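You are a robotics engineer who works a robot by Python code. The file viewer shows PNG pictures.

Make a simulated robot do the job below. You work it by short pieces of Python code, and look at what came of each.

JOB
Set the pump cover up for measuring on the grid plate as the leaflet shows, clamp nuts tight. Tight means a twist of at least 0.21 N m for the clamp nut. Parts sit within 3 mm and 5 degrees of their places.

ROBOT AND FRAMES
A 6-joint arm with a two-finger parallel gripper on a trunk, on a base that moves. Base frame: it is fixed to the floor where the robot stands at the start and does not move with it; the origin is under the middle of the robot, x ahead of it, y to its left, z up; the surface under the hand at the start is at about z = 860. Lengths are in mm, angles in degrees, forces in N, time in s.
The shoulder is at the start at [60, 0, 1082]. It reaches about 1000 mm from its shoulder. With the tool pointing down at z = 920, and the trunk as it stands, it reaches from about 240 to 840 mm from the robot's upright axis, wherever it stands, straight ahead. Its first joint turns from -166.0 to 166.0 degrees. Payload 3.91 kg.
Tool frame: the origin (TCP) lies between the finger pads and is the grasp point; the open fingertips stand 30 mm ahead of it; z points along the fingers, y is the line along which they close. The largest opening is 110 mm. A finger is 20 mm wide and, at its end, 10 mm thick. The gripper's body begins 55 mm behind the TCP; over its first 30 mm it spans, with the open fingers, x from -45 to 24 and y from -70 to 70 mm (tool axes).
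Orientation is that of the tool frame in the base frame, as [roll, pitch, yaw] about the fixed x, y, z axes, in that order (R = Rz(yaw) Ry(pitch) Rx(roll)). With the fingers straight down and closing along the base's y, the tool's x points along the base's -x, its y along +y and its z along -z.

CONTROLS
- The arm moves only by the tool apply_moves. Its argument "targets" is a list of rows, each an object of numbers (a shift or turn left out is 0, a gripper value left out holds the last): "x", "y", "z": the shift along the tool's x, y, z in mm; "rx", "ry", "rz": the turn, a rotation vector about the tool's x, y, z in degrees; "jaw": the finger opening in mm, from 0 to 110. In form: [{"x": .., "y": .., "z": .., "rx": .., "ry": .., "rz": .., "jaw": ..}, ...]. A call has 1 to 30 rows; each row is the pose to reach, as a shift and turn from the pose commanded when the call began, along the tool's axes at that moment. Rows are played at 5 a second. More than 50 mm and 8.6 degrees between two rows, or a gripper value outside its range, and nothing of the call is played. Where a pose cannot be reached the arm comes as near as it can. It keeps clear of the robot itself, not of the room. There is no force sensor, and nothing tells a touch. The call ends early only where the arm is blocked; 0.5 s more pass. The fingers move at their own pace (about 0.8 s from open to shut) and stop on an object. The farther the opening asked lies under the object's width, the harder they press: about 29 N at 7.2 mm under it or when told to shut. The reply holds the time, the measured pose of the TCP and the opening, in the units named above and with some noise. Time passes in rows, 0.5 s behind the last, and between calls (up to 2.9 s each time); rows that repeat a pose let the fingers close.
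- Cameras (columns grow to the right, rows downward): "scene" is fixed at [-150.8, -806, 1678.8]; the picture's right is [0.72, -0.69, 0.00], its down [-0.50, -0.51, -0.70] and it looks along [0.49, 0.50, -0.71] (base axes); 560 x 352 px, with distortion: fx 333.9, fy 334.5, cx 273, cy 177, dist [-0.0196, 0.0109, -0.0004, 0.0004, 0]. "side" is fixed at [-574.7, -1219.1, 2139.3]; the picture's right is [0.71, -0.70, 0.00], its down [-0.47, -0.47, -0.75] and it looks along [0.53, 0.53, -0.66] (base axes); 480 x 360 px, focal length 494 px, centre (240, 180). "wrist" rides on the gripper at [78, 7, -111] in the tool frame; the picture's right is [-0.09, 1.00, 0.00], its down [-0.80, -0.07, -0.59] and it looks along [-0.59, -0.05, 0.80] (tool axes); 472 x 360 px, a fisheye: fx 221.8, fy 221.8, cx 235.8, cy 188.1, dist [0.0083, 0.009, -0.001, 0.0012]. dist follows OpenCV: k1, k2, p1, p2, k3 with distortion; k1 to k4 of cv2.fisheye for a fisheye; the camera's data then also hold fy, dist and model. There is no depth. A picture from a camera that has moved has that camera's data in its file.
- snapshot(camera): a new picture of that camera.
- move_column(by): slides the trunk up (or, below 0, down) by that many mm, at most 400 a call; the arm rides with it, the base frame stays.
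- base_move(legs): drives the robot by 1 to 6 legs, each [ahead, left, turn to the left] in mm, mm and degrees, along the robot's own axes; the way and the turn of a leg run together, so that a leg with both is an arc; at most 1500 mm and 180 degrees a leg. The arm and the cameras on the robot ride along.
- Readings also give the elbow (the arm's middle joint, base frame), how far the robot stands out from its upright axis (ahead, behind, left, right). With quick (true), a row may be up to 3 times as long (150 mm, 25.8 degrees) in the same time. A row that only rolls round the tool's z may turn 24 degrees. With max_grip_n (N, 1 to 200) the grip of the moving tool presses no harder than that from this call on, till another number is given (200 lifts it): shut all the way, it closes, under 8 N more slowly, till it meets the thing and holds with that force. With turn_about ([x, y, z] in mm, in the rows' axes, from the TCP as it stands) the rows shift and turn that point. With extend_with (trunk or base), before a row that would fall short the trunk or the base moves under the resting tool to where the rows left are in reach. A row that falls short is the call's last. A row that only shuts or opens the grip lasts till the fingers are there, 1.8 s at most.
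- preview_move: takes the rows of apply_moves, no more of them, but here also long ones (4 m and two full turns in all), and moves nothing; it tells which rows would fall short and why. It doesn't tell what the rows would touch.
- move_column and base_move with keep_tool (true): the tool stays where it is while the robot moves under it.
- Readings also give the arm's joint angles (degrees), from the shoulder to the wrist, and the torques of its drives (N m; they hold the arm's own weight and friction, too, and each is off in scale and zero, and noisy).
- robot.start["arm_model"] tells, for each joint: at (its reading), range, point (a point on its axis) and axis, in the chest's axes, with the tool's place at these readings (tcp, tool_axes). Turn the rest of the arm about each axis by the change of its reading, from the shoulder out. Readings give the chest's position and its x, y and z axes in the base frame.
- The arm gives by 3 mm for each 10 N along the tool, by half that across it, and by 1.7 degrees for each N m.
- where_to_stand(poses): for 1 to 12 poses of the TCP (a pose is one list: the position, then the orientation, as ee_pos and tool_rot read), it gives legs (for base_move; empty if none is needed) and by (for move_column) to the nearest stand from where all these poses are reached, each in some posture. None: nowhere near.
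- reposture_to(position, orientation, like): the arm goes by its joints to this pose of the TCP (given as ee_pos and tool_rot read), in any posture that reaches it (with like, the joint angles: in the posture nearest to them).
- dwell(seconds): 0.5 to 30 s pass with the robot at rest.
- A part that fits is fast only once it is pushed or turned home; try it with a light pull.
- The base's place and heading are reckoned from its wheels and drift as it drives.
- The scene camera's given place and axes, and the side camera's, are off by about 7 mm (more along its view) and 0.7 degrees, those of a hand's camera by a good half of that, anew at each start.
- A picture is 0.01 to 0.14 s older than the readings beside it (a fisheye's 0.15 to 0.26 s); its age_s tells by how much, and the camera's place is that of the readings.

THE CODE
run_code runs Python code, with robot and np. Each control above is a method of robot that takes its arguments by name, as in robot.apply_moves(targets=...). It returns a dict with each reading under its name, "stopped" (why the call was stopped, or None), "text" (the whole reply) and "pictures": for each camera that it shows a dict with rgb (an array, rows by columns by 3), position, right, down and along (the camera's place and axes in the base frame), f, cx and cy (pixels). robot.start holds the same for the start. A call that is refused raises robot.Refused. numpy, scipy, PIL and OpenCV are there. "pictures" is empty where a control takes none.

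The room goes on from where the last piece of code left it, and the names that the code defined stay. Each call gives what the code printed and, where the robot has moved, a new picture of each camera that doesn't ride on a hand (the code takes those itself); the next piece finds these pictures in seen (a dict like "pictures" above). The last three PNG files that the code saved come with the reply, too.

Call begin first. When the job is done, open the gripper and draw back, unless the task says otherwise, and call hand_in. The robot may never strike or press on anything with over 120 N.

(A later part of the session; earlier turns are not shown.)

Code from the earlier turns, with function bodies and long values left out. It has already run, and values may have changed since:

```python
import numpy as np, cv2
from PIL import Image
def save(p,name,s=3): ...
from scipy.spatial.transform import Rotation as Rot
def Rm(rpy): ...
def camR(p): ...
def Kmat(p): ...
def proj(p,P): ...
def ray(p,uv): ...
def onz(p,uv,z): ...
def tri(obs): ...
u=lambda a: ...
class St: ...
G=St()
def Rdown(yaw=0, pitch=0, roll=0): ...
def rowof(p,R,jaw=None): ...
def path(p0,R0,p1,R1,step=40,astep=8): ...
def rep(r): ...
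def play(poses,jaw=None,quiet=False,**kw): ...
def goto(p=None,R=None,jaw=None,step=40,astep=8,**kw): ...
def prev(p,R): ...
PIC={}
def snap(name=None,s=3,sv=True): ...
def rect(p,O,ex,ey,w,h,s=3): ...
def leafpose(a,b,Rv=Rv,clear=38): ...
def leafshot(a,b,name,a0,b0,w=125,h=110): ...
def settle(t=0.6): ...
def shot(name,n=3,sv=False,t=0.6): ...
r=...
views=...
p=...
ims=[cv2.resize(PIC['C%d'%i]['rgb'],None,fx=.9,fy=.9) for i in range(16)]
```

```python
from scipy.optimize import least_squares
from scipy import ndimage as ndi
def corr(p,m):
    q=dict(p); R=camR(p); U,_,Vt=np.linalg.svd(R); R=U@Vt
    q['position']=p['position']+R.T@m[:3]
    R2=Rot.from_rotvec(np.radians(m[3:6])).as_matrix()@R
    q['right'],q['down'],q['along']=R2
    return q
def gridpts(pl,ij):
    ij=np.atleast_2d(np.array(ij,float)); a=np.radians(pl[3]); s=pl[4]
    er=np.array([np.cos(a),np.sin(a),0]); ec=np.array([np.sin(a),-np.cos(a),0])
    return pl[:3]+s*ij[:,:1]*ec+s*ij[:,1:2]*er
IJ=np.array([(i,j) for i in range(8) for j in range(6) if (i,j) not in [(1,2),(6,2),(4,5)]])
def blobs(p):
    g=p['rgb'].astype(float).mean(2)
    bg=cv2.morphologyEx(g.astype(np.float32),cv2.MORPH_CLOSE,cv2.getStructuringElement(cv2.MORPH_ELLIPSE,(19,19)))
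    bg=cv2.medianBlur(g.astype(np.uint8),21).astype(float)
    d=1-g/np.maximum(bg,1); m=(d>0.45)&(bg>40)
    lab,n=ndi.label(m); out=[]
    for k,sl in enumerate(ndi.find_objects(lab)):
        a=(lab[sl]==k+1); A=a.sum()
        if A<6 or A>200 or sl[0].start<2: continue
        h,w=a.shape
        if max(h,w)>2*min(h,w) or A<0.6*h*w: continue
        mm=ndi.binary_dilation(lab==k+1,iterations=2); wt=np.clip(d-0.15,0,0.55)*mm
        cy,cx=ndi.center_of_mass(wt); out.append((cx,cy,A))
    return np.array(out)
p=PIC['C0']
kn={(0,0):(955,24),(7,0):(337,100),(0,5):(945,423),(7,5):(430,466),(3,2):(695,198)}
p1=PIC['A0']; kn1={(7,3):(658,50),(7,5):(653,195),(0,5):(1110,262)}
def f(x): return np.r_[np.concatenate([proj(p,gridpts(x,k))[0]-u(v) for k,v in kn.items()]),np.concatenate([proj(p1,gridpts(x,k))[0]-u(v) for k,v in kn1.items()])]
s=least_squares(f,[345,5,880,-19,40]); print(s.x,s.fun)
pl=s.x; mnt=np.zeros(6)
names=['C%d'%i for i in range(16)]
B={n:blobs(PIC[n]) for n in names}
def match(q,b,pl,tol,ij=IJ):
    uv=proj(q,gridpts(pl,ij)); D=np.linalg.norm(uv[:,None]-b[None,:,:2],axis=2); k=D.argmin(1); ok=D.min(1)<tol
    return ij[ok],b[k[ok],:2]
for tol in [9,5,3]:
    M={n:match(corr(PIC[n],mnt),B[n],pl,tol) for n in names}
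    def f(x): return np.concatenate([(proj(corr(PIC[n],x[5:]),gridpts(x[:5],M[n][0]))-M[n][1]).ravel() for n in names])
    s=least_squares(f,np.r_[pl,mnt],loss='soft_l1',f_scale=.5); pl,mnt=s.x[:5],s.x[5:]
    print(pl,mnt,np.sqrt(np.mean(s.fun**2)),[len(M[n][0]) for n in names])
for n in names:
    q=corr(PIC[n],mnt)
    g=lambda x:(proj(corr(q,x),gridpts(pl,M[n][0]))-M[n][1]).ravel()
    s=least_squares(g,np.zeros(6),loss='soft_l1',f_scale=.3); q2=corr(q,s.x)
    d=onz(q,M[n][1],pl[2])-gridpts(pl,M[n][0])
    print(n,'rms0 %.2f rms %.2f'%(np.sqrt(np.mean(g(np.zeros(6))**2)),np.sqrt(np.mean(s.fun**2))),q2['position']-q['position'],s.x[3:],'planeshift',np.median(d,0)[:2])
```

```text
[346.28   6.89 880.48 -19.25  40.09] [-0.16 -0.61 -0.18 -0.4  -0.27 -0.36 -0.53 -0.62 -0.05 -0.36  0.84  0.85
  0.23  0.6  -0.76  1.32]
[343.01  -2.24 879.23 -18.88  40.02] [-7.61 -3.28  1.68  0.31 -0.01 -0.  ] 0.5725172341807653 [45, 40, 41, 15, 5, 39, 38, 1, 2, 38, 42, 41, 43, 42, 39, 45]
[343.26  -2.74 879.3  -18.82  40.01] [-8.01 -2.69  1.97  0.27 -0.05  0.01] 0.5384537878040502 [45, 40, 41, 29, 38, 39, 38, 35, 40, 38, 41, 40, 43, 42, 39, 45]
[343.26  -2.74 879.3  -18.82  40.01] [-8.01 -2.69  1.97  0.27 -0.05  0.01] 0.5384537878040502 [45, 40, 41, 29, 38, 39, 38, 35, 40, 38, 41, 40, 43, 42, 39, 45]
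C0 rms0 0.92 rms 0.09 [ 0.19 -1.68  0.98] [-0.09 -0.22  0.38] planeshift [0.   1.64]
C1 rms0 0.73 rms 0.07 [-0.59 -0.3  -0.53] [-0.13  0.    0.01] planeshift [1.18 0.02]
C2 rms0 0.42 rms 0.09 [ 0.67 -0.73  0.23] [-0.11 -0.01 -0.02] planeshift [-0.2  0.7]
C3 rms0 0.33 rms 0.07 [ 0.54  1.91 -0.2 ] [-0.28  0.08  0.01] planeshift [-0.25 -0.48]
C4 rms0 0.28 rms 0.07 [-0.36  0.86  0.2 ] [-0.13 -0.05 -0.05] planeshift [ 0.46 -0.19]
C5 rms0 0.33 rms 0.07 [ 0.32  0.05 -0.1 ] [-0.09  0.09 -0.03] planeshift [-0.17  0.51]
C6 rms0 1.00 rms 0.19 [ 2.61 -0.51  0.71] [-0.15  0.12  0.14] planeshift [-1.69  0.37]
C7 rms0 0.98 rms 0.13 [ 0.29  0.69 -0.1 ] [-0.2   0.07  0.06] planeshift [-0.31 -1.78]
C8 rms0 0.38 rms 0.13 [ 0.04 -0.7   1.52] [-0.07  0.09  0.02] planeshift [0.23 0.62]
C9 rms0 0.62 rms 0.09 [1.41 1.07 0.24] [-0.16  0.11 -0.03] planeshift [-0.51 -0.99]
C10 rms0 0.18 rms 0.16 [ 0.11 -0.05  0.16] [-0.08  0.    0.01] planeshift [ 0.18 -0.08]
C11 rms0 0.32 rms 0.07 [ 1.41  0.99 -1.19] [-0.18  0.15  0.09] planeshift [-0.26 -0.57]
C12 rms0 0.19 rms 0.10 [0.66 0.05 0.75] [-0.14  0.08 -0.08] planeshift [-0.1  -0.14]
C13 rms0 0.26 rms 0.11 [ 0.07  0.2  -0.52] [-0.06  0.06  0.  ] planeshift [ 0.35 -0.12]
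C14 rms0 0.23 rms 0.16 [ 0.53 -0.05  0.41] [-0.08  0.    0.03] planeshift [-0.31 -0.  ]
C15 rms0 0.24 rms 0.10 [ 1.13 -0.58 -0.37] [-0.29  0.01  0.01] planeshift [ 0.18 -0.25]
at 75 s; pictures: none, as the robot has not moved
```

```python
def T_(R,t): T=np.eye(4); T[:3,:3]=R; T[:3,3]=t; return T
def orth(R): U,_,Vt=np.linalg.svd(R); return U@Vt
def Tcam(p): return T_(orth(camR(p)).T,p['position'])
def setT(p,T):
    q=dict(p); q['position']=T[:3,3].copy(); q['right'],q['down'],q['along']=T[:3,:3].T.copy(); return q
def Tv(x): return T_(Rot.from_rotvec(np.radians(x[3:6])).as_matrix(),x[:3])
def vT(T): return np.r_[T[:3,3],Rot.from_matrix(T[:3,:3]).as_rotvec(degrees=True)]
inv=np.linalg.inv
Xs=[inv(T_(Rm(PIC[n]['rot']),PIC[n]['ee']))@Tcam(PIC[n]) for n in names]
X0=T_(Rot.from_matrix([X[:3,:3] for X in Xs]).mean().as_matrix(),np.mean([X[:3,3] for X in Xs],0))
print(X0,np.std([vT(inv(X0)@X) for X in Xs],0))
pl0=pl.copy(); pl0[4]=40
Tc={}
for n in names:
    q=corr(PIC[n],mnt)
    g=lambda x:(proj(corr(q,x),gridpts(pl0,M[n][0]))-M[n][1]).ravel()
    s=least_squares(g,np.zeros(6),loss='soft_l1',f_scale=.2); Tc[n]=Tcam(corr(q,s.x))
Tt={n:Tcam(PIC[n])@inv(X0) for n in names}
Tcmd={n:T_(PIC[n]['cR'],PIC[n]['cp']) for n in names}
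ctr=T_(np.eye(3),gridpts(pl0,(3.5,2.5))[0])
for lab,TT in [('meas',Tt),('cmd',Tcmd)]:
  for tilt in [0,1]:
    def f(x,raw=False):
        Wd=ctr@Tv(x[:6]*np.array([1,1,1,tilt,tilt,1]))@inv(ctr); X=X0@Tv(x[6:]); o=[]
        for n in names:
            Te=Wd@Tc[n]@inv(X); o.append(np.r_[Te[:3,3]-TT[n][:3,3],Rot.from_matrix(Te[:3,:3]@TT[n][:3,:3].T).as_rotvec(degrees=True)*(1 if raw else 7)])
        return np.array(o) if raw else np.ravel(o)
    s=least_squares(f,np.zeros(12)); print(lab,tilt,s.x,f(s.x,1).std(0),(X0@Tv(s.x[6:]))[:3,3])
    if lab=='meas' and tilt==0: best=s.x.copy(); print(f(s.x,1))
```

```text
[[  -0.09   -0.8    -0.59   77.93]
 [   1.     -0.07   -0.05    6.91]
 [  -0.     -0.59    0.8  -111.27]
 [   0.      0.      0.      1.  ]] [0.72 0.84 0.9  0.09 0.06 0.09]
meas 0 [ -0.27  -0.14   0.51 -39.6   17.81  -0.16  -7.69  -1.89   1.79  -0.14
  -0.08   0.08] [0.63 0.66 0.65 0.06 0.07 0.12] [  79.06   -0.71 -108.71]
[[-0.29 -1.26  0.9  -0.03 -0.04  0.43]
 [-1.29 -0.25 -0.66  0.03 -0.03 -0.  ]
 [ 0.13 -0.9   0.13  0.07 -0.02 -0.02]
 [ 0.34  0.96 -0.55 -0.14  0.04 -0.05]
 [-0.47  0.31  0.08 -0.04  0.12 -0.02]
 [-0.33 -0.53 -0.18  0.03 -0.04 -0.09]
 [ 1.71 -0.26  0.53 -0.05  0.12  0.03]
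 [ 0.03  1.22 -0.34  0.07  0.01  0.  ]
 [ 0.14 -0.39  1.45 -0.    0.08 -0.05]
 [ 0.49  0.79  0.06 -0.    0.04 -0.1 ]
 [-0.31 -0.01 -0.01 -0.04 -0.06  0.  ]
 [ 0.21  0.69 -1.15 -0.04  0.07  0.01]
 [ 0.03  0.16  0.59  0.03 -0.03 -0.12]
 [-0.79 -0.09 -0.49 -0.02 -0.03 -0.02]
 [ 0.04  0.09  0.34  0.   -0.07  0.02]
 [ 0.39 -0.53 -0.72  0.09  0.12  0.  ]]
meas 1 [-0.18 -0.13  0.49  0.   -0.03 -0.16 -7.7  -1.95  1.8  -0.15 -0.08  0.08] [0.63 0.66 0.64 0.06 0.06 0.12] [  79.1    -0.72 -108.67]
cmd 0 [-1.66  0.85 -0.2  47.16  7.22 -0.25 -7.13 -2.17  1.72 -0.14 -0.21  0.19] [0.41 0.41 0.57 0.15 0.14 0.14] [  79.28   -0.13 -108.6 ]
cmd 1 [-1.27  0.84 -0.28 -0.   -0.15 -0.24 -7.2  -2.42  1.76 -0.22 -0.19  0.21] [0.4  0.41 0.59 0.14 0.12 0.14] [  79.46   -0.18 -108.42]
at 75 s; pictures: none, as the robot has not moved
```

```python
TT=Tcmd; tilt=1
s=least_squares(f,np.zeros(12)) if False else None
def f(x,raw=False):
    Wd=ctr@Tv(x[:6])@inv(ctr); X=X0@Tv(x[6:]); o=[]
    for n in names:
        Te=Wd@Tc[n]@inv(X); o.append(np.r_[Te[:3,3]-Tcmd[n][:3,3],Rot.from_matrix(Te[:3,:3]@Tcmd[n][:3,:3].T).as_rotvec(degrees=True)*(1 if raw else 4)])
    return np.array(o) if raw else np.ravel(o)
s=least_squares(f,np.zeros(12)); print(s.x); print(f(s.x,1))
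Wd=ctr@Tv(s.x[:6])@inv(ctr); X=X0@Tv(s.x[6:]); print(X)
Tn=inv(Wd)@T_(G.R,G.p); G.R,G.p=Tn[:3,:3].copy(),Tn[:3,3].copy()
PL=pl0.copy()
def hole(s): return gridpts(PL,(ord(s[0])-65,int(s[1])-1))[0]
YAW=PL[3]
for n in names: PIC[n]=setT(PIC[n],Tc[n])
_shot=shot
def gridfix(p,ij=None,verbose=True):
    ij=G.free if ij is None else ij
    b=blobs(p)
    if len(b)<4: return p,0
    q=p
    for tol in [4,2,1.0]:
        m=match(q,b,PL,tol,ij)
        if len(m[0])<5: return p,0
        T0=Tcam(p)
        g=lambda x:np.r_[(proj(setT(p,T0@Tv(x)),gridpts(PL,m[0]))-m[1]).ravel()/0.15,x[:3]/1.0,x[3:]/0.2]
        s=least_squares(g,np.zeros(6),loss='soft_l1',f_scale=1.5); q=setT(p,T0@Tv(s.x))
    Te=Tcam(q)@inv(X); q['terr']=Te[:3,3]-p['cp']; q['aerr']=Rot.from_matrix(Te[:3,:3]@p['cR'].T).as_rotvec(degrees=True)
    if verbose: print('grid n',len(m[0]),'rms %.2f'%(0.15*np.sqrt(np.mean(s.fun[:-6]**2))),'tcp err',q['terr'],'ang',q['aerr'])
    return q,len(m[0])
G.free=IJ.copy()
def look(name,sv=False,fix=True,n=3,t=0.6,verbose=True):
    p=_shot(name,n=n,t=t); p['Trep']=Tcam(p); p=setT(p,T_(G.R,G.p)@X); p['ng']=0
    if fix:
        p,k=gridfix(p,verbose=verbose); p['ng']=k
    PIC[name]=p
    if sv: save(p,name+'.png')
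    return p
def crop(p,P,half=40,s=8,marks=None):
    c=proj(p,P)[0]; x0=int(round(c[0]-half)); y0=int(round(c[1]-half))
    return cropxy(p,x0,y0,2*half,2*half,s,marks)
def cropxy(p,x0,y0,w,h,s=8,marks=None):
    A=np.array([[1/s,0,x0+0.5/s-0.5],[0,1/s,y0+0.5/s-0.5]])
    im=cv2.warpAffine(p['rgb'],A,(int(w*s),int(h*s)),flags=cv2.INTER_LANCZOS4|cv2.WARP_INVERSE_MAP)
    if marks is not None:
        for q in proj(p,marks): cv2.circle(im,(int(round(((q[0]-x0+.5)*s-.5)*8)),int(round(((q[1]-y0+.5)*s-.5)*8))),10,(255,0,255),-1,cv2.LINE_AA,3)
    return im
def tool2w(p,P):
    T=Tcam(p)@inv(X); return np.atleast_2d(P)@T[:3,:3].T+T[:3,3]
goto([440,90,1020],Rdown(YAW,0),jaw=40)
p=look('R0',sv=True)
fm=np.array([[x,sy*p['open']/2,z] for sy in(-1,1) for x in(-10,10) for z in (30,20,10,0,-10,-20)])
Image.fromarray(cropxy(p,150,100,200,140,7,tool2w(p,fm))).save('f.png'); print(p['open'])
```

```text
[-1.26  0.81 -0.26 -0.02 -0.15 -0.17 -7.26 -2.41  1.74 -0.22 -0.15  0.14]
[[ 0.1   0.7   0.3  -0.06 -0.17  0.37]
 [-0.4   0.47 -0.93 -0.11 -0.19 -0.14]
 [ 0.29 -0.02  0.08  0.26  0.05  0.  ]
 [ 0.5   0.08 -0.28 -0.05  0.01 -0.  ]
 [ 0.29  0.07 -0.16  0.04  0.13 -0.11]
 [-0.22 -0.39 -0.88 -0.17 -0.08 -0.01]
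 [ 0.23 -0.3  -0.15 -0.    0.27  0.32]
 [-0.35 -0.11 -0.33  0.13  0.1  -0.03]
 [-0.14 -0.43  0.05 -0.24 -0.14 -0.1 ]
 [ 0.12 -0.36 -0.28 -0.13  0.1   0.01]
 [-0.89 -0.3   0.09  0.15 -0.03  0.01]
 [-0.08  0.81  0.35  0.03  0.03 -0.02]
 [ 0.22 -0.44  0.12 -0.26  0.14  0.05]
 [-0.27 -0.56  0.19  0.08 -0.12 -0.16]
 [-0.06  0.37  0.04 -0.   -0.05 -0.05]
 [ 0.66  0.43  1.81  0.13  0.03 -0.06]]
[[  -0.09   -0.8    -0.6    79.47]
 [   1.     -0.07   -0.06   -0.24]
 [   0.     -0.6     0.8  -108.44]
 [   0.      0.      0.      1.  ]]
t 76.0 pos [ 440.8   90.2 1020.7] err [0.8 0.2 0.7] aerr [ 0.03 -0.22 -0.28] open 40.6 stop None
grid n 33 rms 0.06 tcp err [-0.6  -0.07  1.15] ang [ 0.18 -0.08 -0.17]
40.6
at 77 s; pictures: scene, side, R0.png, f.png
```

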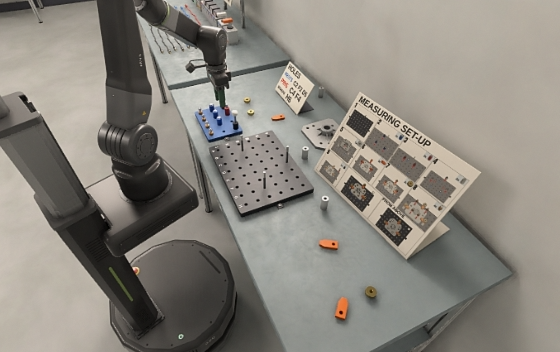

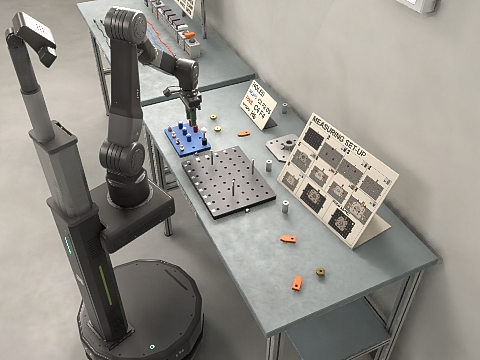

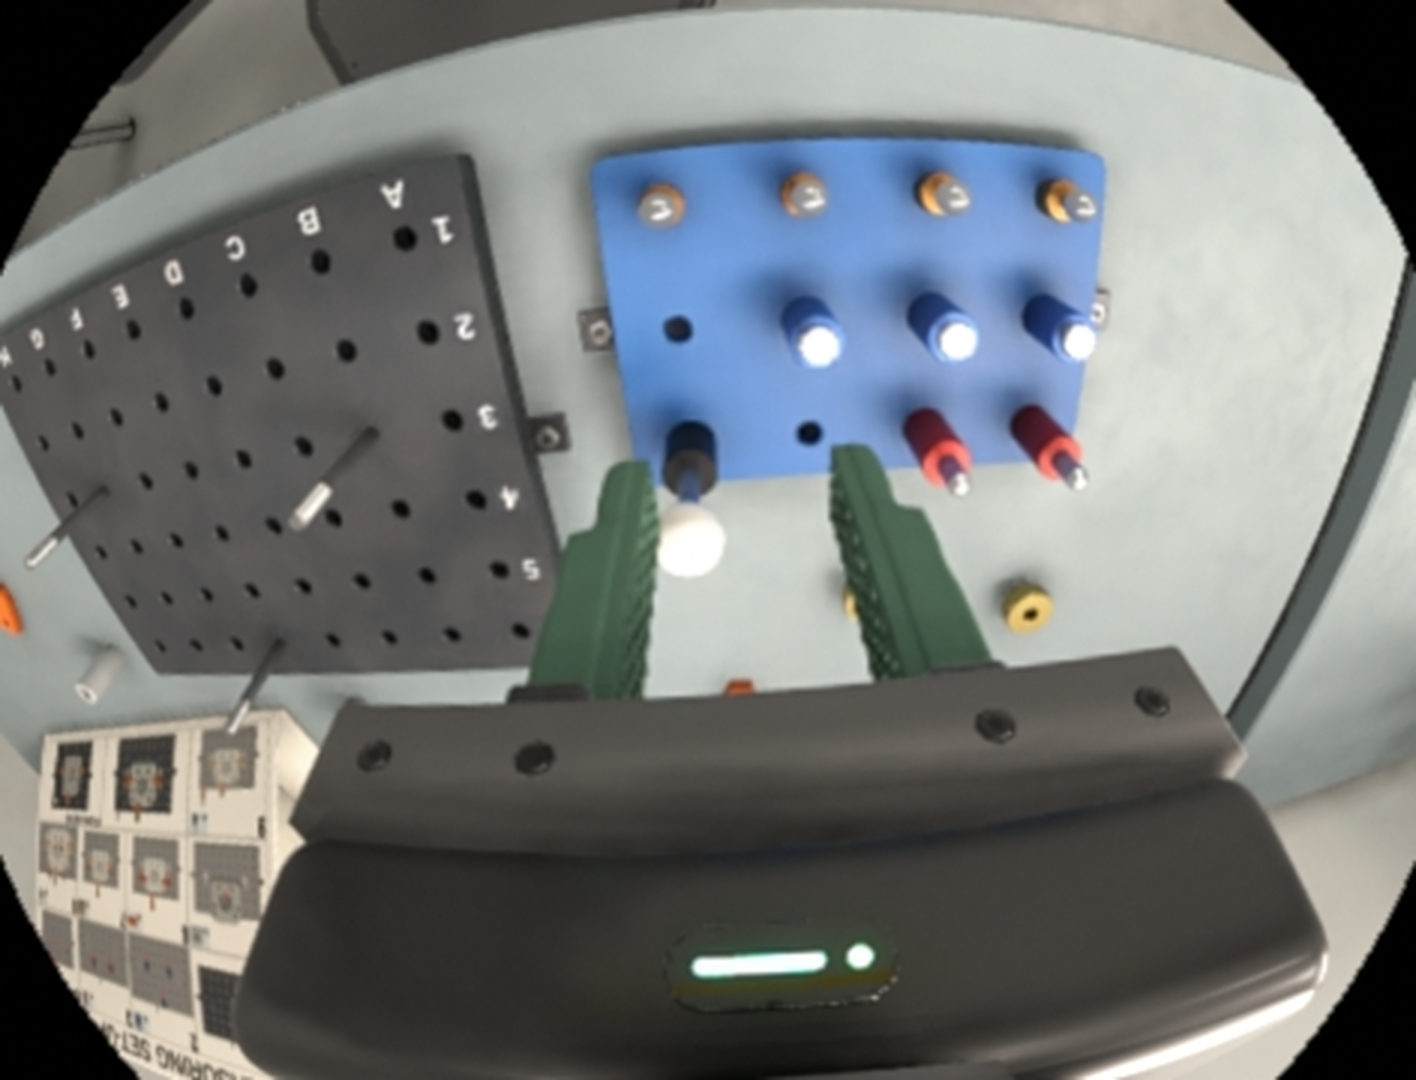

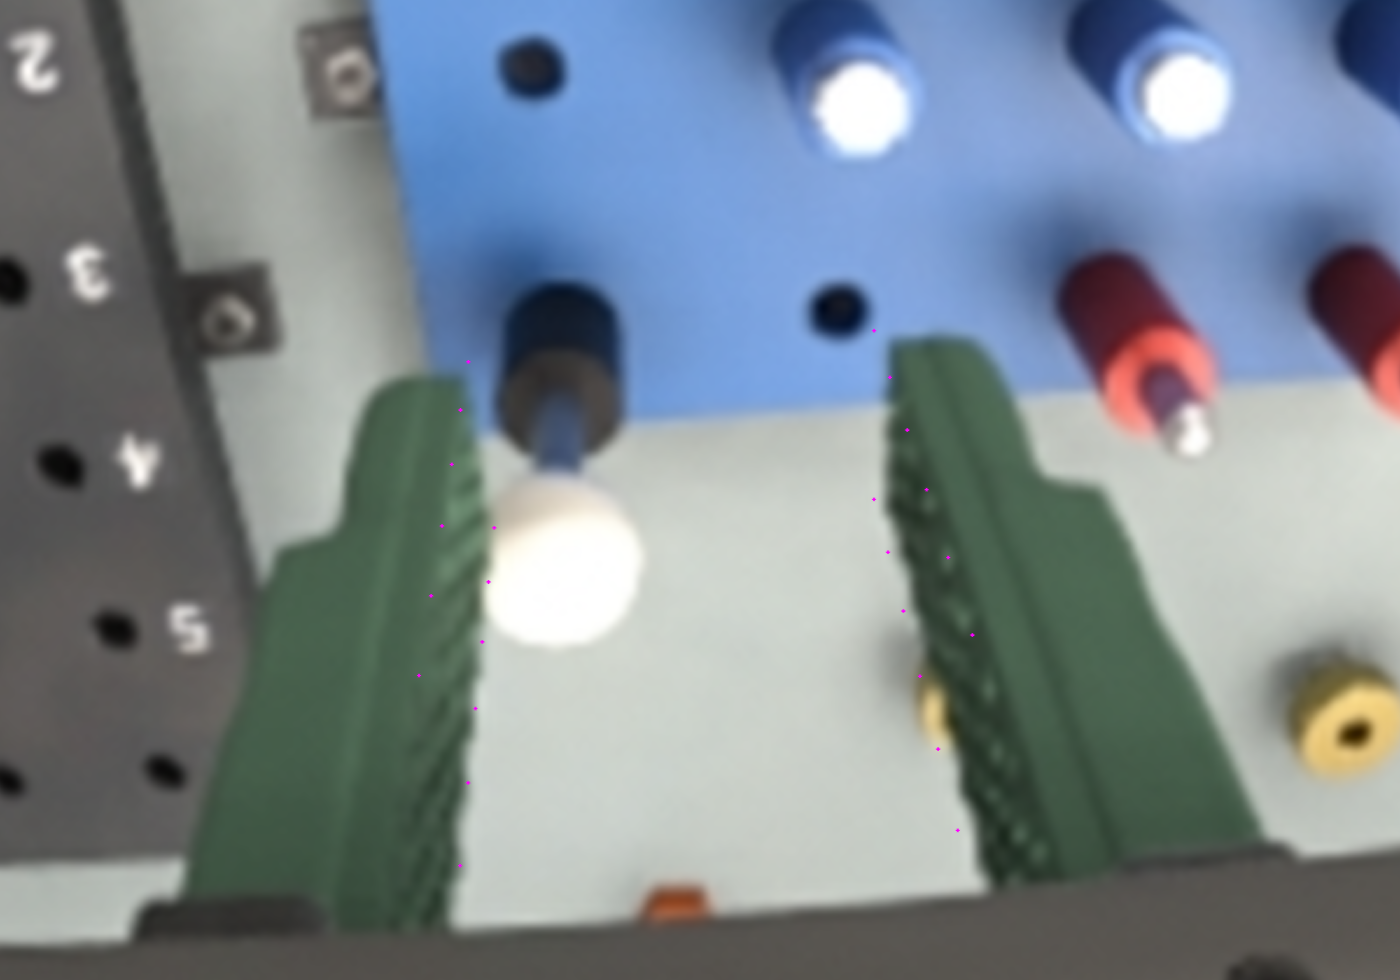

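```python
goto([400,70,1000],Rdown(YAW,15),jaw=110); look('R1',sv=True)
goto([440,70,1010],Rdown(60,10)); look('R2',sv=True)
goto([450,120,1020],Rdown(-110,0)); look('R3',sv=True)
```

```text
t 77.8 pos [ 399.    70.6 1000.1] err [-1.   0.6  0.1] aerr [-0.19 -0.25 -0.01] open 109.4 stop None
grid n 29 rms 0.19 tcp err [-0.48  0.08  0.6 ] ang [-0.02 -0.09  0.12]
t 81.0 pos [ 439.    70.8 1010. ] err [-1.   0.8  0. ] aerr [ 0.04 -0.14 -0.32] open 109.4 stop None
grid n 6 rms 0.07 tcp err [0.18 0.27 0.59] ang [-0.04 -0.01 -0.07]
t 86.9 pos [ 449.3  119.9 1019.5] err [-0.7 -0.1 -0.5] aerr [ 0.09 -0.03 -0.1 ] open 109.4 stop None
grid n 9 rms 0.15 tcp err [-0.19  0.09 -0.97] ang [ 0.05  0.09 -0.05]
at 88 s; pictures: scene, side, R1.png, R2.png, R3.png
```

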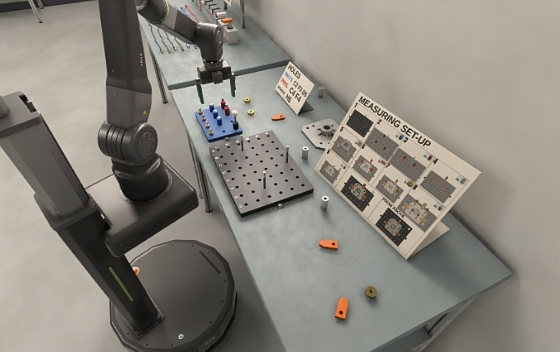

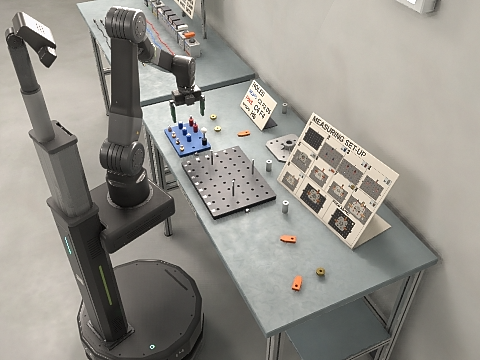

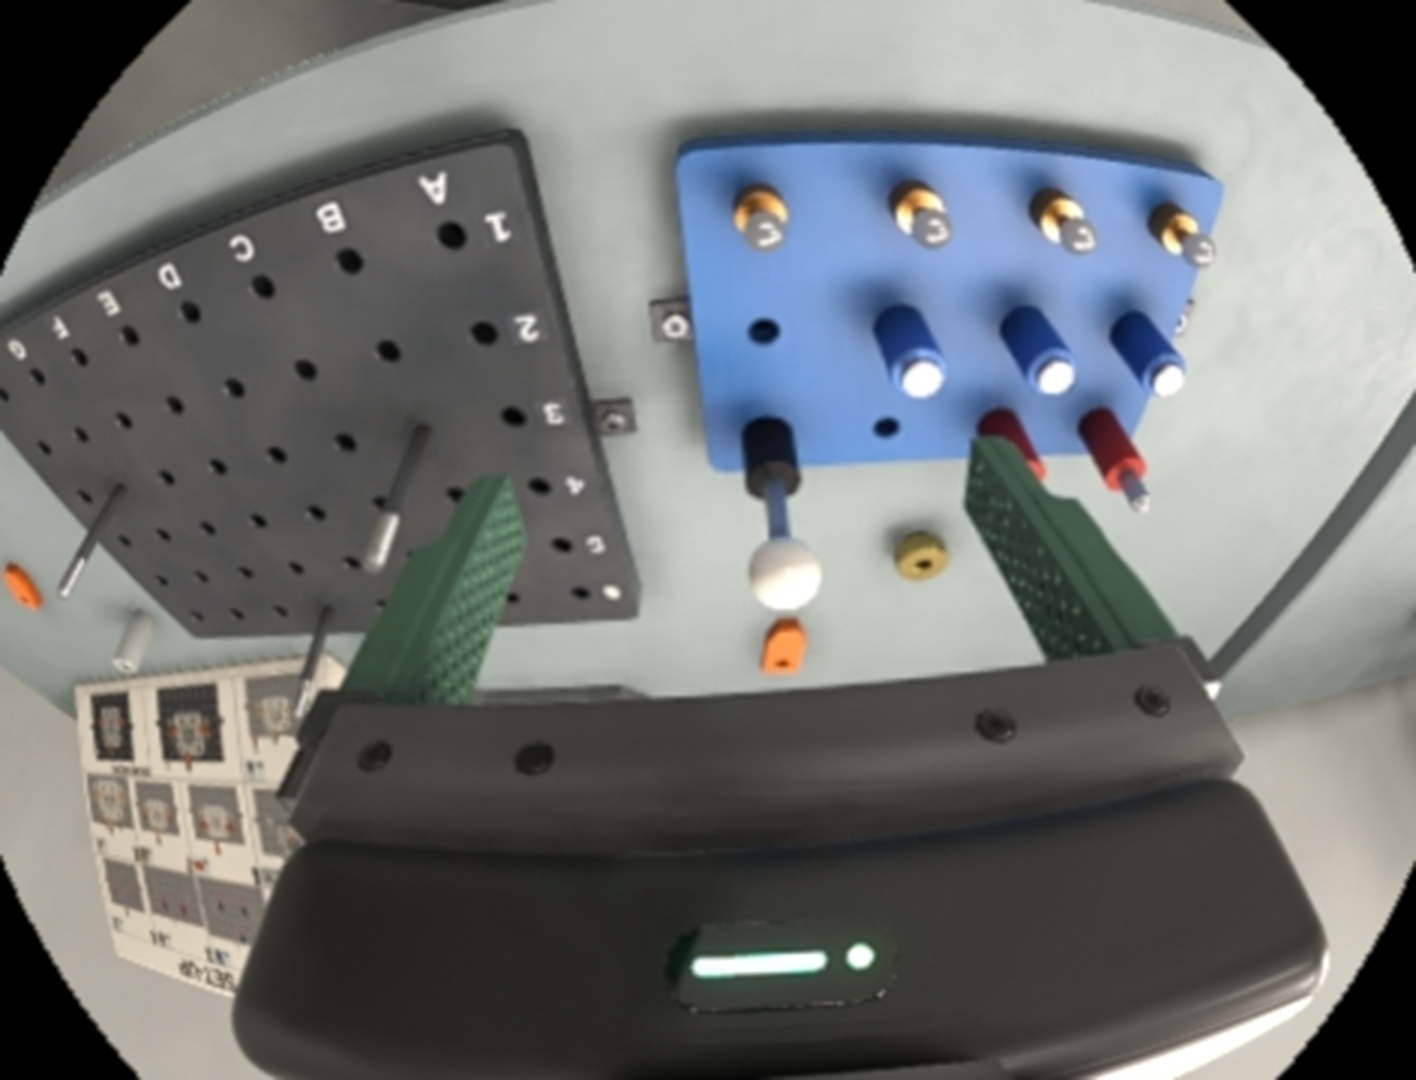

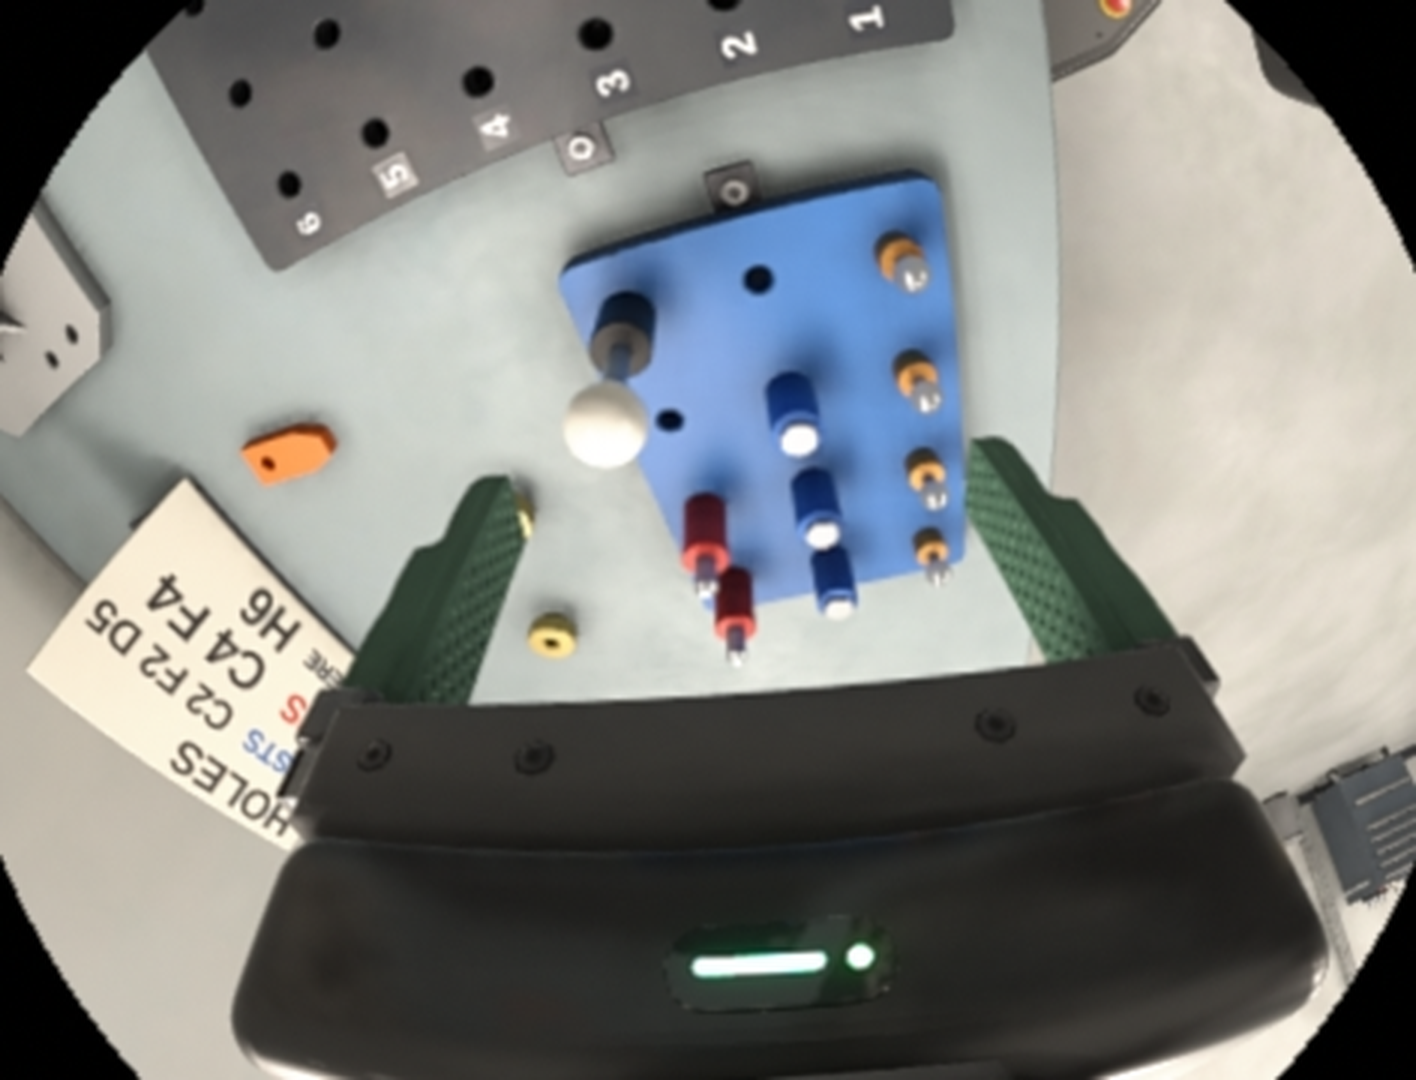

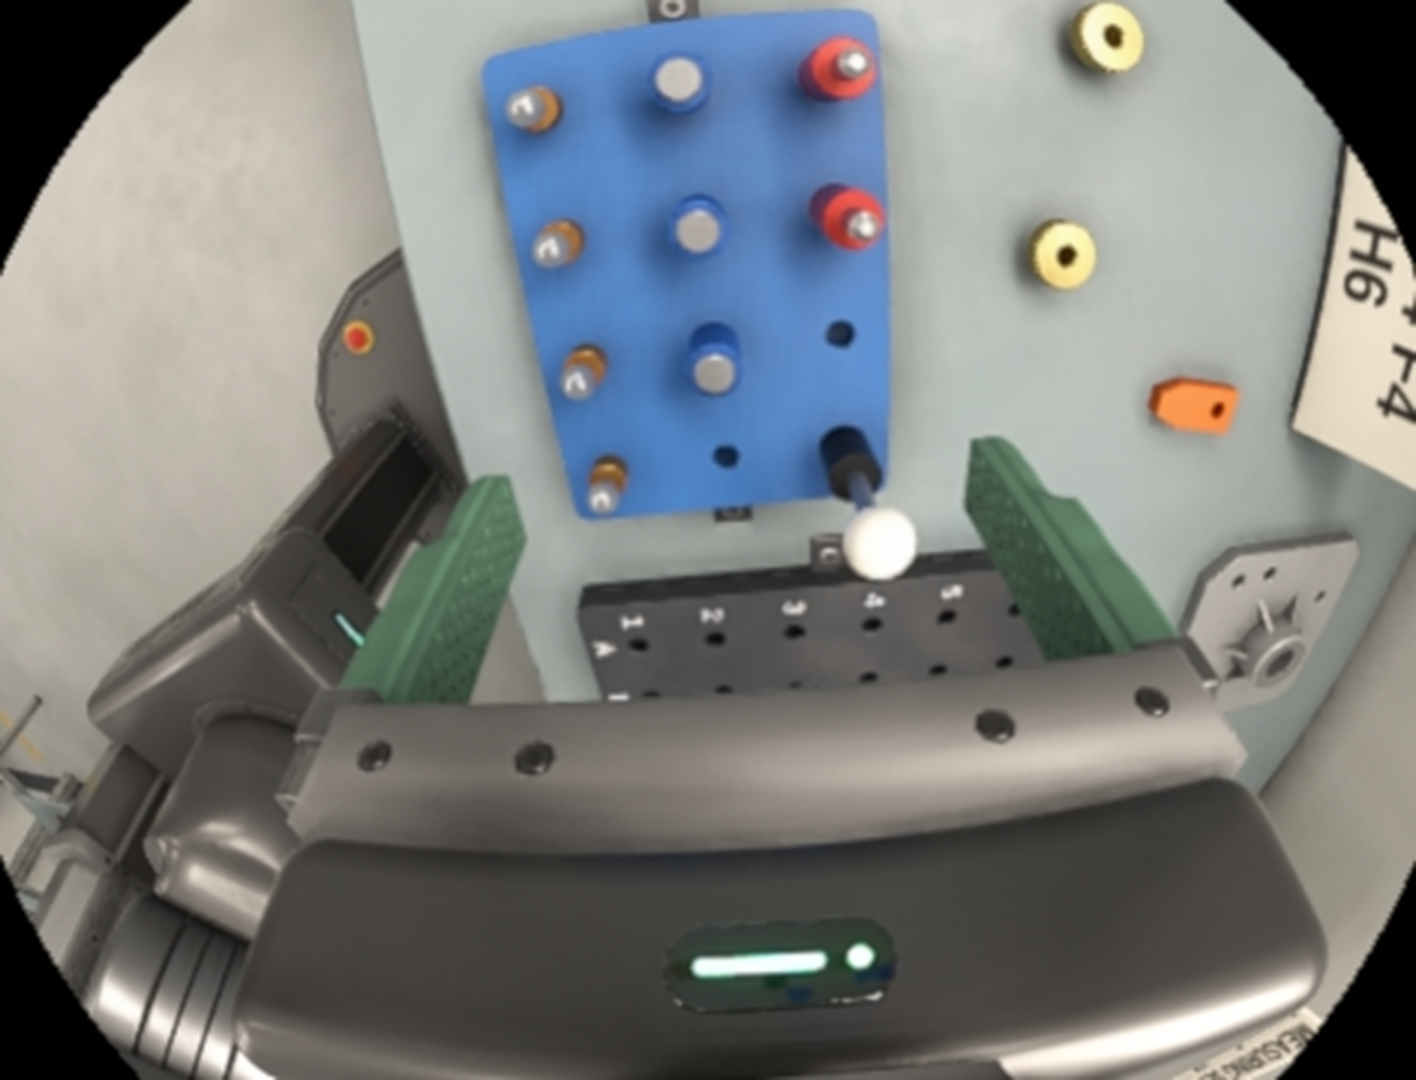

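```python
def T3(**kw):
    X_,res=tri([(PIC[k],u(v)) for k,v in kw.items()]); return X_,np.abs(res).max()
obs=dict(
h01=dict(R0=(678,329),R1=(764,331),R2=(758,279),R3=(726,456)),
h12=dict(R0=(809,433),R1=(886,427),R2=(669,420),R3=(840,333)),
rest1=dict(R0=(819,345),R1=(923,377),R2=(799,438),R3=(715,373)),
rest2=dict(R0=(958,341),R1=(1055,375),R2=(822,533),R3=(698,231)),
rest3=dict(R0=(1079,342),R1=(1167,379),R2=(838,605),R3=(679,78)),
pin2=dict(R0=(959,482),R2=(706,584),R3=(863,225)),
pin3=dict(R0=(1075,476),R1=(1139,499),R2=(737,655),R3=(852,62)),
tb0=dict(R0=(659,208),R1=(767,230),R2=(911,272),R3=(603,497)),
tb1=dict(R0=(808,197),R1=(931,227),R2=(925,396),R3=(577,383)),
tb2=dict(R0=(953,198),R1=(1078,235),R2=(933,493),R3=(551,249)),
tb3=dict(R0=(1079,206),R1=(1198,249),R2=(937,572),R3=(525,107)),
sph=dict(R0=(690,541),R1=(785,574),R2=(605,425),R3=(880,542)),
nutA=dict(R1=(922,564),R3=(1066,256),A2=(1076,169)),
nutB=dict(R0=(1031,613),R2=(552,642),R3=(1114,36)),
clA=dict(R1=(782,662),R2=(268,463),R3=(1217,410)),
studB=dict(R0=(298,519),R1=(374,563),C0=(919,209)),
)
# bring early pictures into the calibrated frame
for n in ['A0','A1','A2']:
    p=PIC[n]; p=setT(p,inv(Wd)@T_(p['cR'],p['cp'])@X); p['cp']=(Tcam(p)@inv(X))[:3,3]; p['cR']=(Tcam(p)@inv(X))[:3,:3]; PIC[n]=gridfix(p)[0]
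POS={}
for k,v in obs.items():
    POS[k],e=T3(**v); print(k,POS[k],e)
print(hole('B3'))
```

```text
grid n 26 rms 0.05 tcp err [-0.3   1.27  0.02] ang [-0.15  0.03 -0.14]
grid n 11 rms 0.02 tcp err [-0.37  0.26  0.24] ang [ 0.05  0.04 -0.1 ]
grid n 14 rms 0.06 tcp err [-0.02 -0.57  0.25] ang [-0.01 -0.02  0.02]
h01 [427.74  74.27 875.28] 0.3
h12 [491.37 105.45 875.16] 0.2
rest1 [443.99 121.75 908.52] 0.7
rest2 [460.23 169.17 908.42] 0.6
rest3 [476.7  216.53 907.99] 0.9
pin2 [507.6  152.84 923.08] 0.5
pin3 [523.33 200.07 924.22] 0.2
tb0 [380.    90.62 898.93] 1.1
tb1 [396.14 137.6  899.76] 0.6
tb2 [412.75 185.28 899.22] 0.8
tb3 [429.05 232.69 899.6 ] 0.7
sph [475.76  58.19 947.71] 0.6
nutA [590.62 104.13 877.05] 0.1
nutB [639.18 185.06 876.07] 0.6
clA [667.03  -0.04 869.  ] 0.1
studB [405.87 -66.18 950.36] 0.2
[406.09 -66.4  879.3 ]
at 88 s; pictures: none, as the robot has not moved
```

```python
idx=dict(h01=(0,1),h12=(-1,2),rest1=(-1,1),rest2=(-2,1),rest3=(-3,1),pin2=(-2,2),pin3=(-3,2),tb0=(0,0),tb1=(-1,0),tb2=(-2,0),tb3=(-3,0),sph=(0,2))
s=least_squares(lambda x:np.concatenate([(gridpts(np.r_[x[:2],875.2,x[2],50],v)[0]-POS[k])[:2] for k,v in idx.items()]),[380,90,-19]); print(s.x,s.fun)
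RK=np.r_[s.x[:2],875.2,s.x[2],50]
rk={k:gridpts(RK,v)[0] for k,v in idx.items()}
def circ(c,r,n=48):
    t=np.linspace(0,2*np.pi,n); return np.array(c,float)+r*np.c_[np.cos(t),np.sin(t),0*t]
def view(p,P,half=25,s=10,curves=(),pts=None,hh=None):
    # pinhole-like view about P, mm scale at P; up = world up projected
    P=np.array(P,float); d=P-p['position']; d/=np.linalg.norm(d)
    up=np.array([0,0,1.])-d*d[2]
    if np.linalg.norm(up)<0.15: up=p['down']-d*(d@p['down'])
    up/=np.linalg.norm(up); rt=np.cross(d,up); hh=hh or half
    O=P-rt*half+up*hh; im=rect(p,O,rt,-up,2*half,2*hh,s).copy()
    def to(Q):
        Q=np.atleast_2d(Q); v=Q-p['position']; t=((P-p['position'])@d)/(v@d); Z=p['position']+v*t[:,None]-O
        return np.c_[Z@rt,-Z@up]*s-.5
    for c in curves: cv2.polylines(im,[np.round(to(c)*8).astype(np.int32)],False,(0,255,0),1,cv2.LINE_AA,3)
    if pts is not None:
        for q in to(pts): cv2.circle(im,(int(q[0]*8),int(q[1]*8)),16,(255,0,255),-1,cv2.LINE_AA,3)
    return im
def sv(ims,name='v.png',cols=4):
    h=max(i.shape[0] for i in ims); w=max(i.shape[1] for i in ims)
    ims=[np.pad(i,((0,h-i.shape[0]),(0,w-i.shape[1]),(0,0))) for i in ims]
    cols=min(cols,len(ims))
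    while len(ims)%cols: ims.append(ims[0]*0)
    Image.fromarray(np.vstack([np.hstack(ims[i:i+cols]) for i in range(0,len(ims),cols)])).save(name)
Z=np.array([0,0,1.])
def cyls(b,spec): return [circ(b+Z*h,r) for h,r in spec]
ims=[]
for n in ['R1','R2']:
    p=PIC[n]
    ims.append(view(p,rk['rest1']+Z*16,22,9,cyls(rk['rest1'],[(0,9),(29,9),(33,6)]),hh=35))
    ims.append(view(p,rk['pin3' if n=='R1' else 'pin2']+Z*25,22,9,cyls(rk['pin3' if n=='R1' else 'pin2'],[(0,9),(30,9),(30,4),(48,4)]),hh=35))
    ims.append(view(p,rk['tb1']+Z*12,22,9,cyls(rk['tb1'],[(0,7.5),(12,7.5),(24,6)]),hh=35))
    ims.append(view(p,rk['sph']+Z*40,22,9,cyls(rk['sph'],[(0,10),(25,10),(72.5,12.5)]),hh=35))
sv(ims)
```

```text
[380.5   90.56 -18.86] [ 0.07  0.13 -0.08  0.11 -0.01 -0.04 -0.09 -0.14 -0.4  -0.19 -0.15  0.03
  0.29  0.11  0.5  -0.06  0.51  0.28  0.07 -0.09 -0.07 -0.18 -0.63  0.04]
at 88 s; pictures: v.png
```

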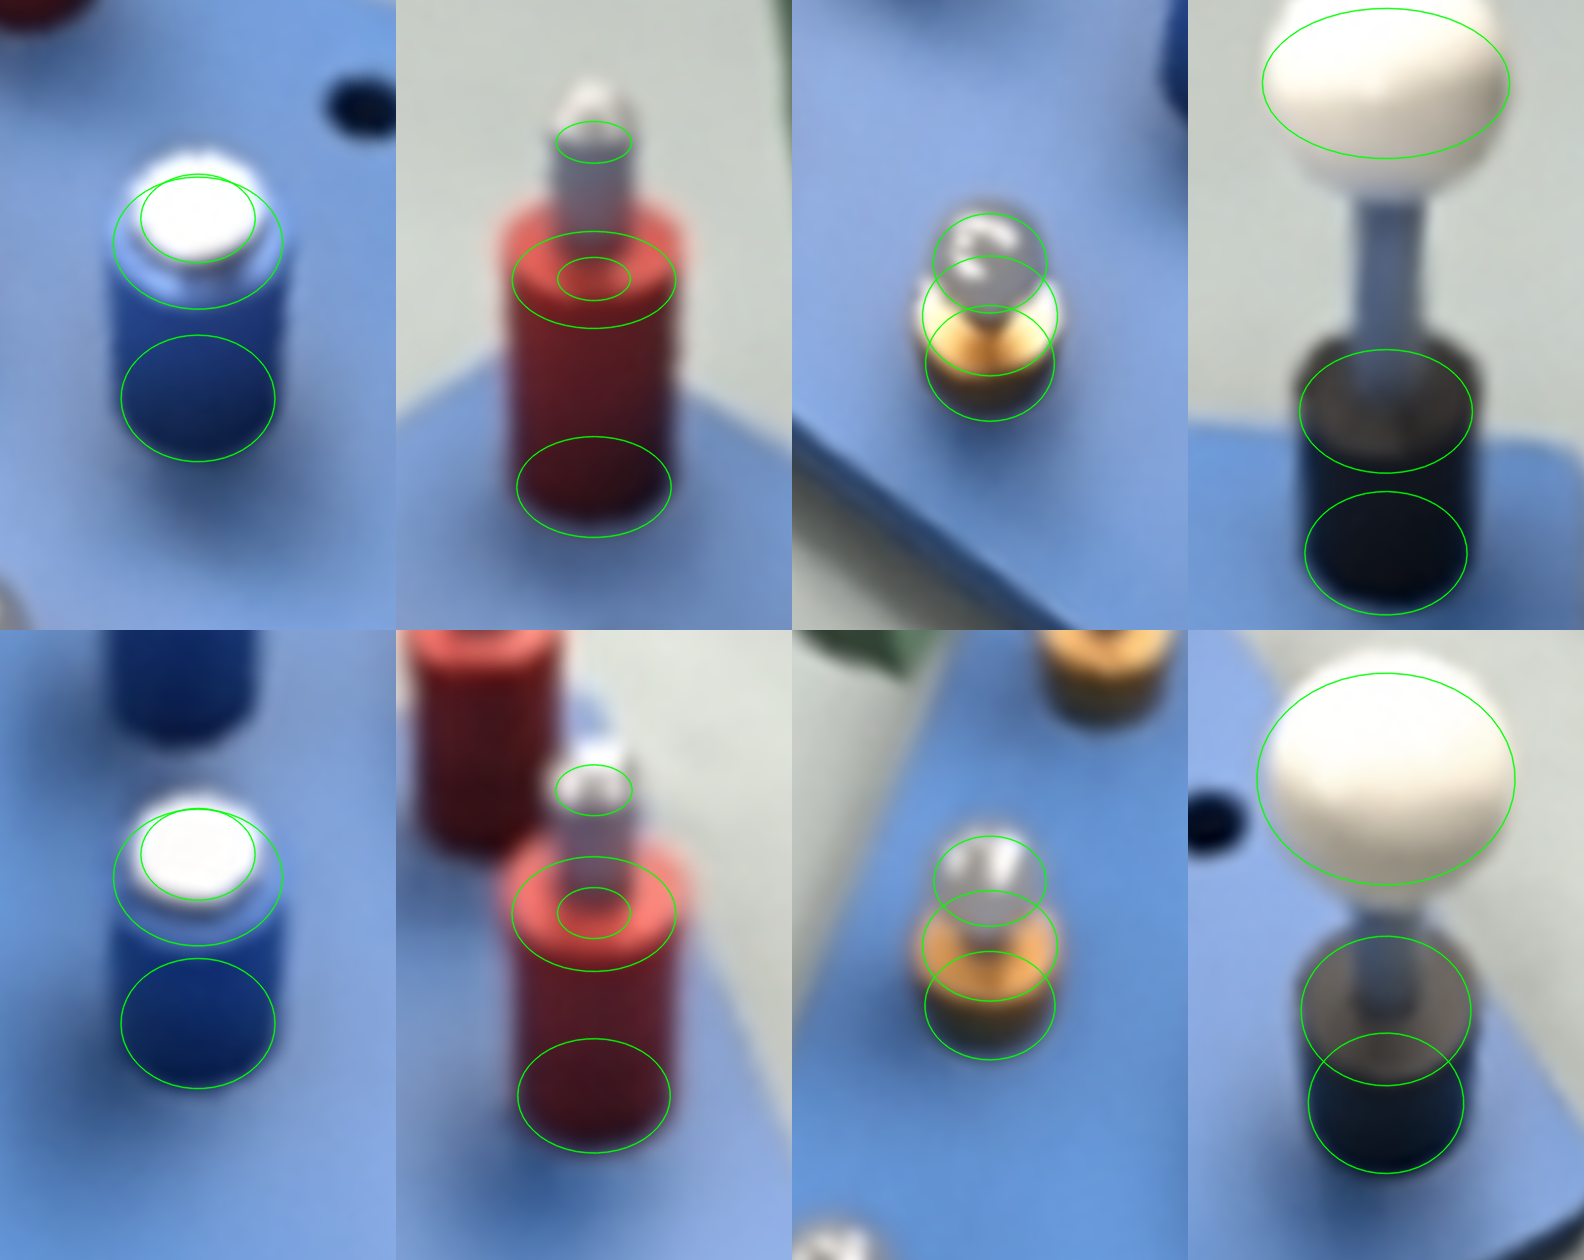

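```python
R0_=Rdown(YAW)
def up(z,**k): return goto([G.p[0],G.p[1],z],**k)
def grip(j,n=5,**k):
    r=play([(G.p.copy(),G.R.copy())]*n,jaw=j,quiet=True,**k); print('jaw',j,'->',r['opening']); return r
def truep(p): return (Tcam(p)@inv(X))[:3,3]
def trueT(p): return Tcam(p)@inv(X)
def fingers(p,zs=(30,10)):
    o=p['open']/2; cs=[]
    for sy in(-1,1):
        cs.append(tool2w(p,[[10,sy*o,zs[1]],[10,sy*o,30],[-10,sy*o,30],[-10,sy*o,zs[1]]]))
    return cs
def servo(P,name='s',tol=0.3,it=3,**k):
    P=np.array(P,float)
    for i in range(it):
        p=look(name,**k)
        if p['ng']==0: print('no grid'); return p
        e=P-truep(p)
        if np.abs(e[:2]).max()<tol or i==it-1: print('left',e); return p
        goto(G.p+e*np.array([1,1,0]),quiet=True)
goto([440,120,1010],R0_,jaw=34)
b=rk['rest1']
goto(b+Z*75)
p=servo(b+Z*75)
sv([view(p,b+Z*25,45,8,cyls(b,[(0,10),(30,10),(34,7)])+fingers(p))])
```

```text
t 90.3 pos [ 440.1  120.8 1010.3] err [0.1 0.8 0.3] aerr [-0.28  0.1   0.02] open 34.2 stop None
t 91.1 pos [444.4 121.7 951.3] err [ 0.42 -0.01  1.1 ] aerr [-0.22 -0.03 -0.28] open 34.2 stop None
grid n 18 rms 0.05 tcp err [-0.07 -0.3   1.31] ang [-0.02  0.15 -0.13]
grid n 18 rms 0.08 tcp err [-0.78 -0.08  0.88] ang [-0.    0.18 -0.15]
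grid n 17 rms 0.05 tcp err [-0.84 -0.09  1.1 ] ang [-0.01  0.13 -0.07]
left [ 0.06  0.01 -1.1 ]
at 94 s; pictures: scene, side, v.png
```

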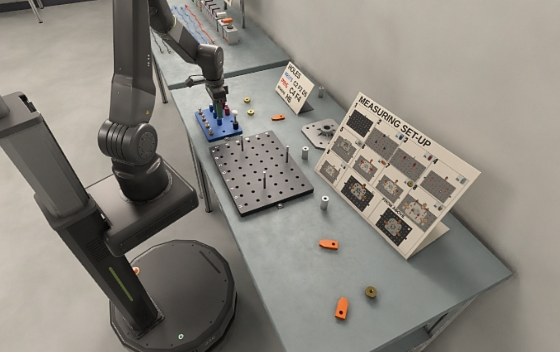

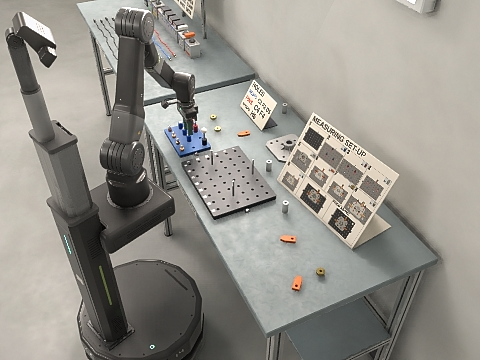

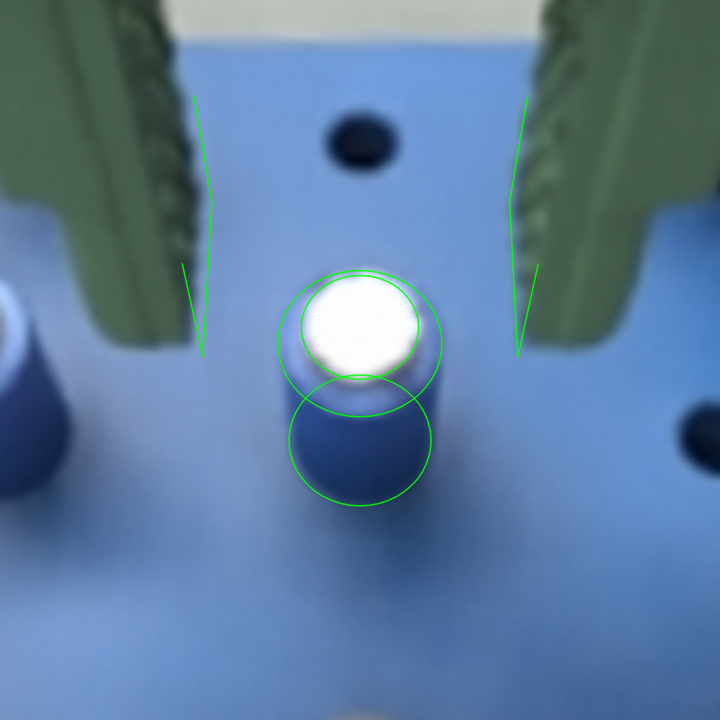

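```python
up(b[2]+39,step=15)
p0=look('g0')
grip(0)
p1=look('g1')
up(b[2]+39+8,step=4); p2=look('g2'); print(G.last['joint torques'])
up(b[2]+39+35,step=8); p3=look('g3'); print(G.last['joint torques'])
def inhand(p,base,spec,**k):
    T=trueT(p); bw=T[:3,:3]@base+T[:3,3]; return bw
H=(inv(trueT(p1))@np.r_[b,1])[:3]; print('base in tool',H)
ims=[]
for p in (p0,p1,p2,p3):
    bw=b if p is p0 else tool2w(p,H)[0]
    ims.append(view(p,bw+Z*10,30,7,cyls(bw,[(0,10),(30,10),(34,7)]),hh=40))
sv(ims)
```

```text
t 95.0 pos [444.6 121.8 914.9] err [-0.15  0.01  0.7 ] aerr [-0.22 -0.03 -0.28] open 34.2 stop None
grid n 10 rms 0.06 tcp err [-0.6   0.43  0.78] ang [ 0.01  0.16 -0.12]
jaw 0 -> 18.4
grid n 9 rms 0.08 tcp err [-0.27 -0.19  0.92] ang [-0.01  0.24 -0.19]
t 98.4 pos [444.1 121.9 923.5] err [-0.65  0.11  1.3 ] aerr [-0.25 -0.12 -0.28] open 18.4 stop None
grid n 8 rms 0.10 tcp err [-0.69  0.05  0.68] ang [-0.01  0.21 -0.16]
[0.13, -17.61, -0.35, -4.32, -0.57, 0.0, 0.04]
t 100.2 pos [445.9 122.2 949.9] err [1.15 0.41 0.7 ] aerr [-0.22 -0.03 -0.28] open 18.4 stop None
grid n 15 rms 0.08 tcp err [-0.72  0.41  0.48] ang [-0.    0.2  -0.12]
[0.19, -16.69, -0.18, -4.78, -0.63, -0.04, 0.05]
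base in tool [ 0.36 -0.   39.93]
at 101 s; pictures: scene, side, v.png
```

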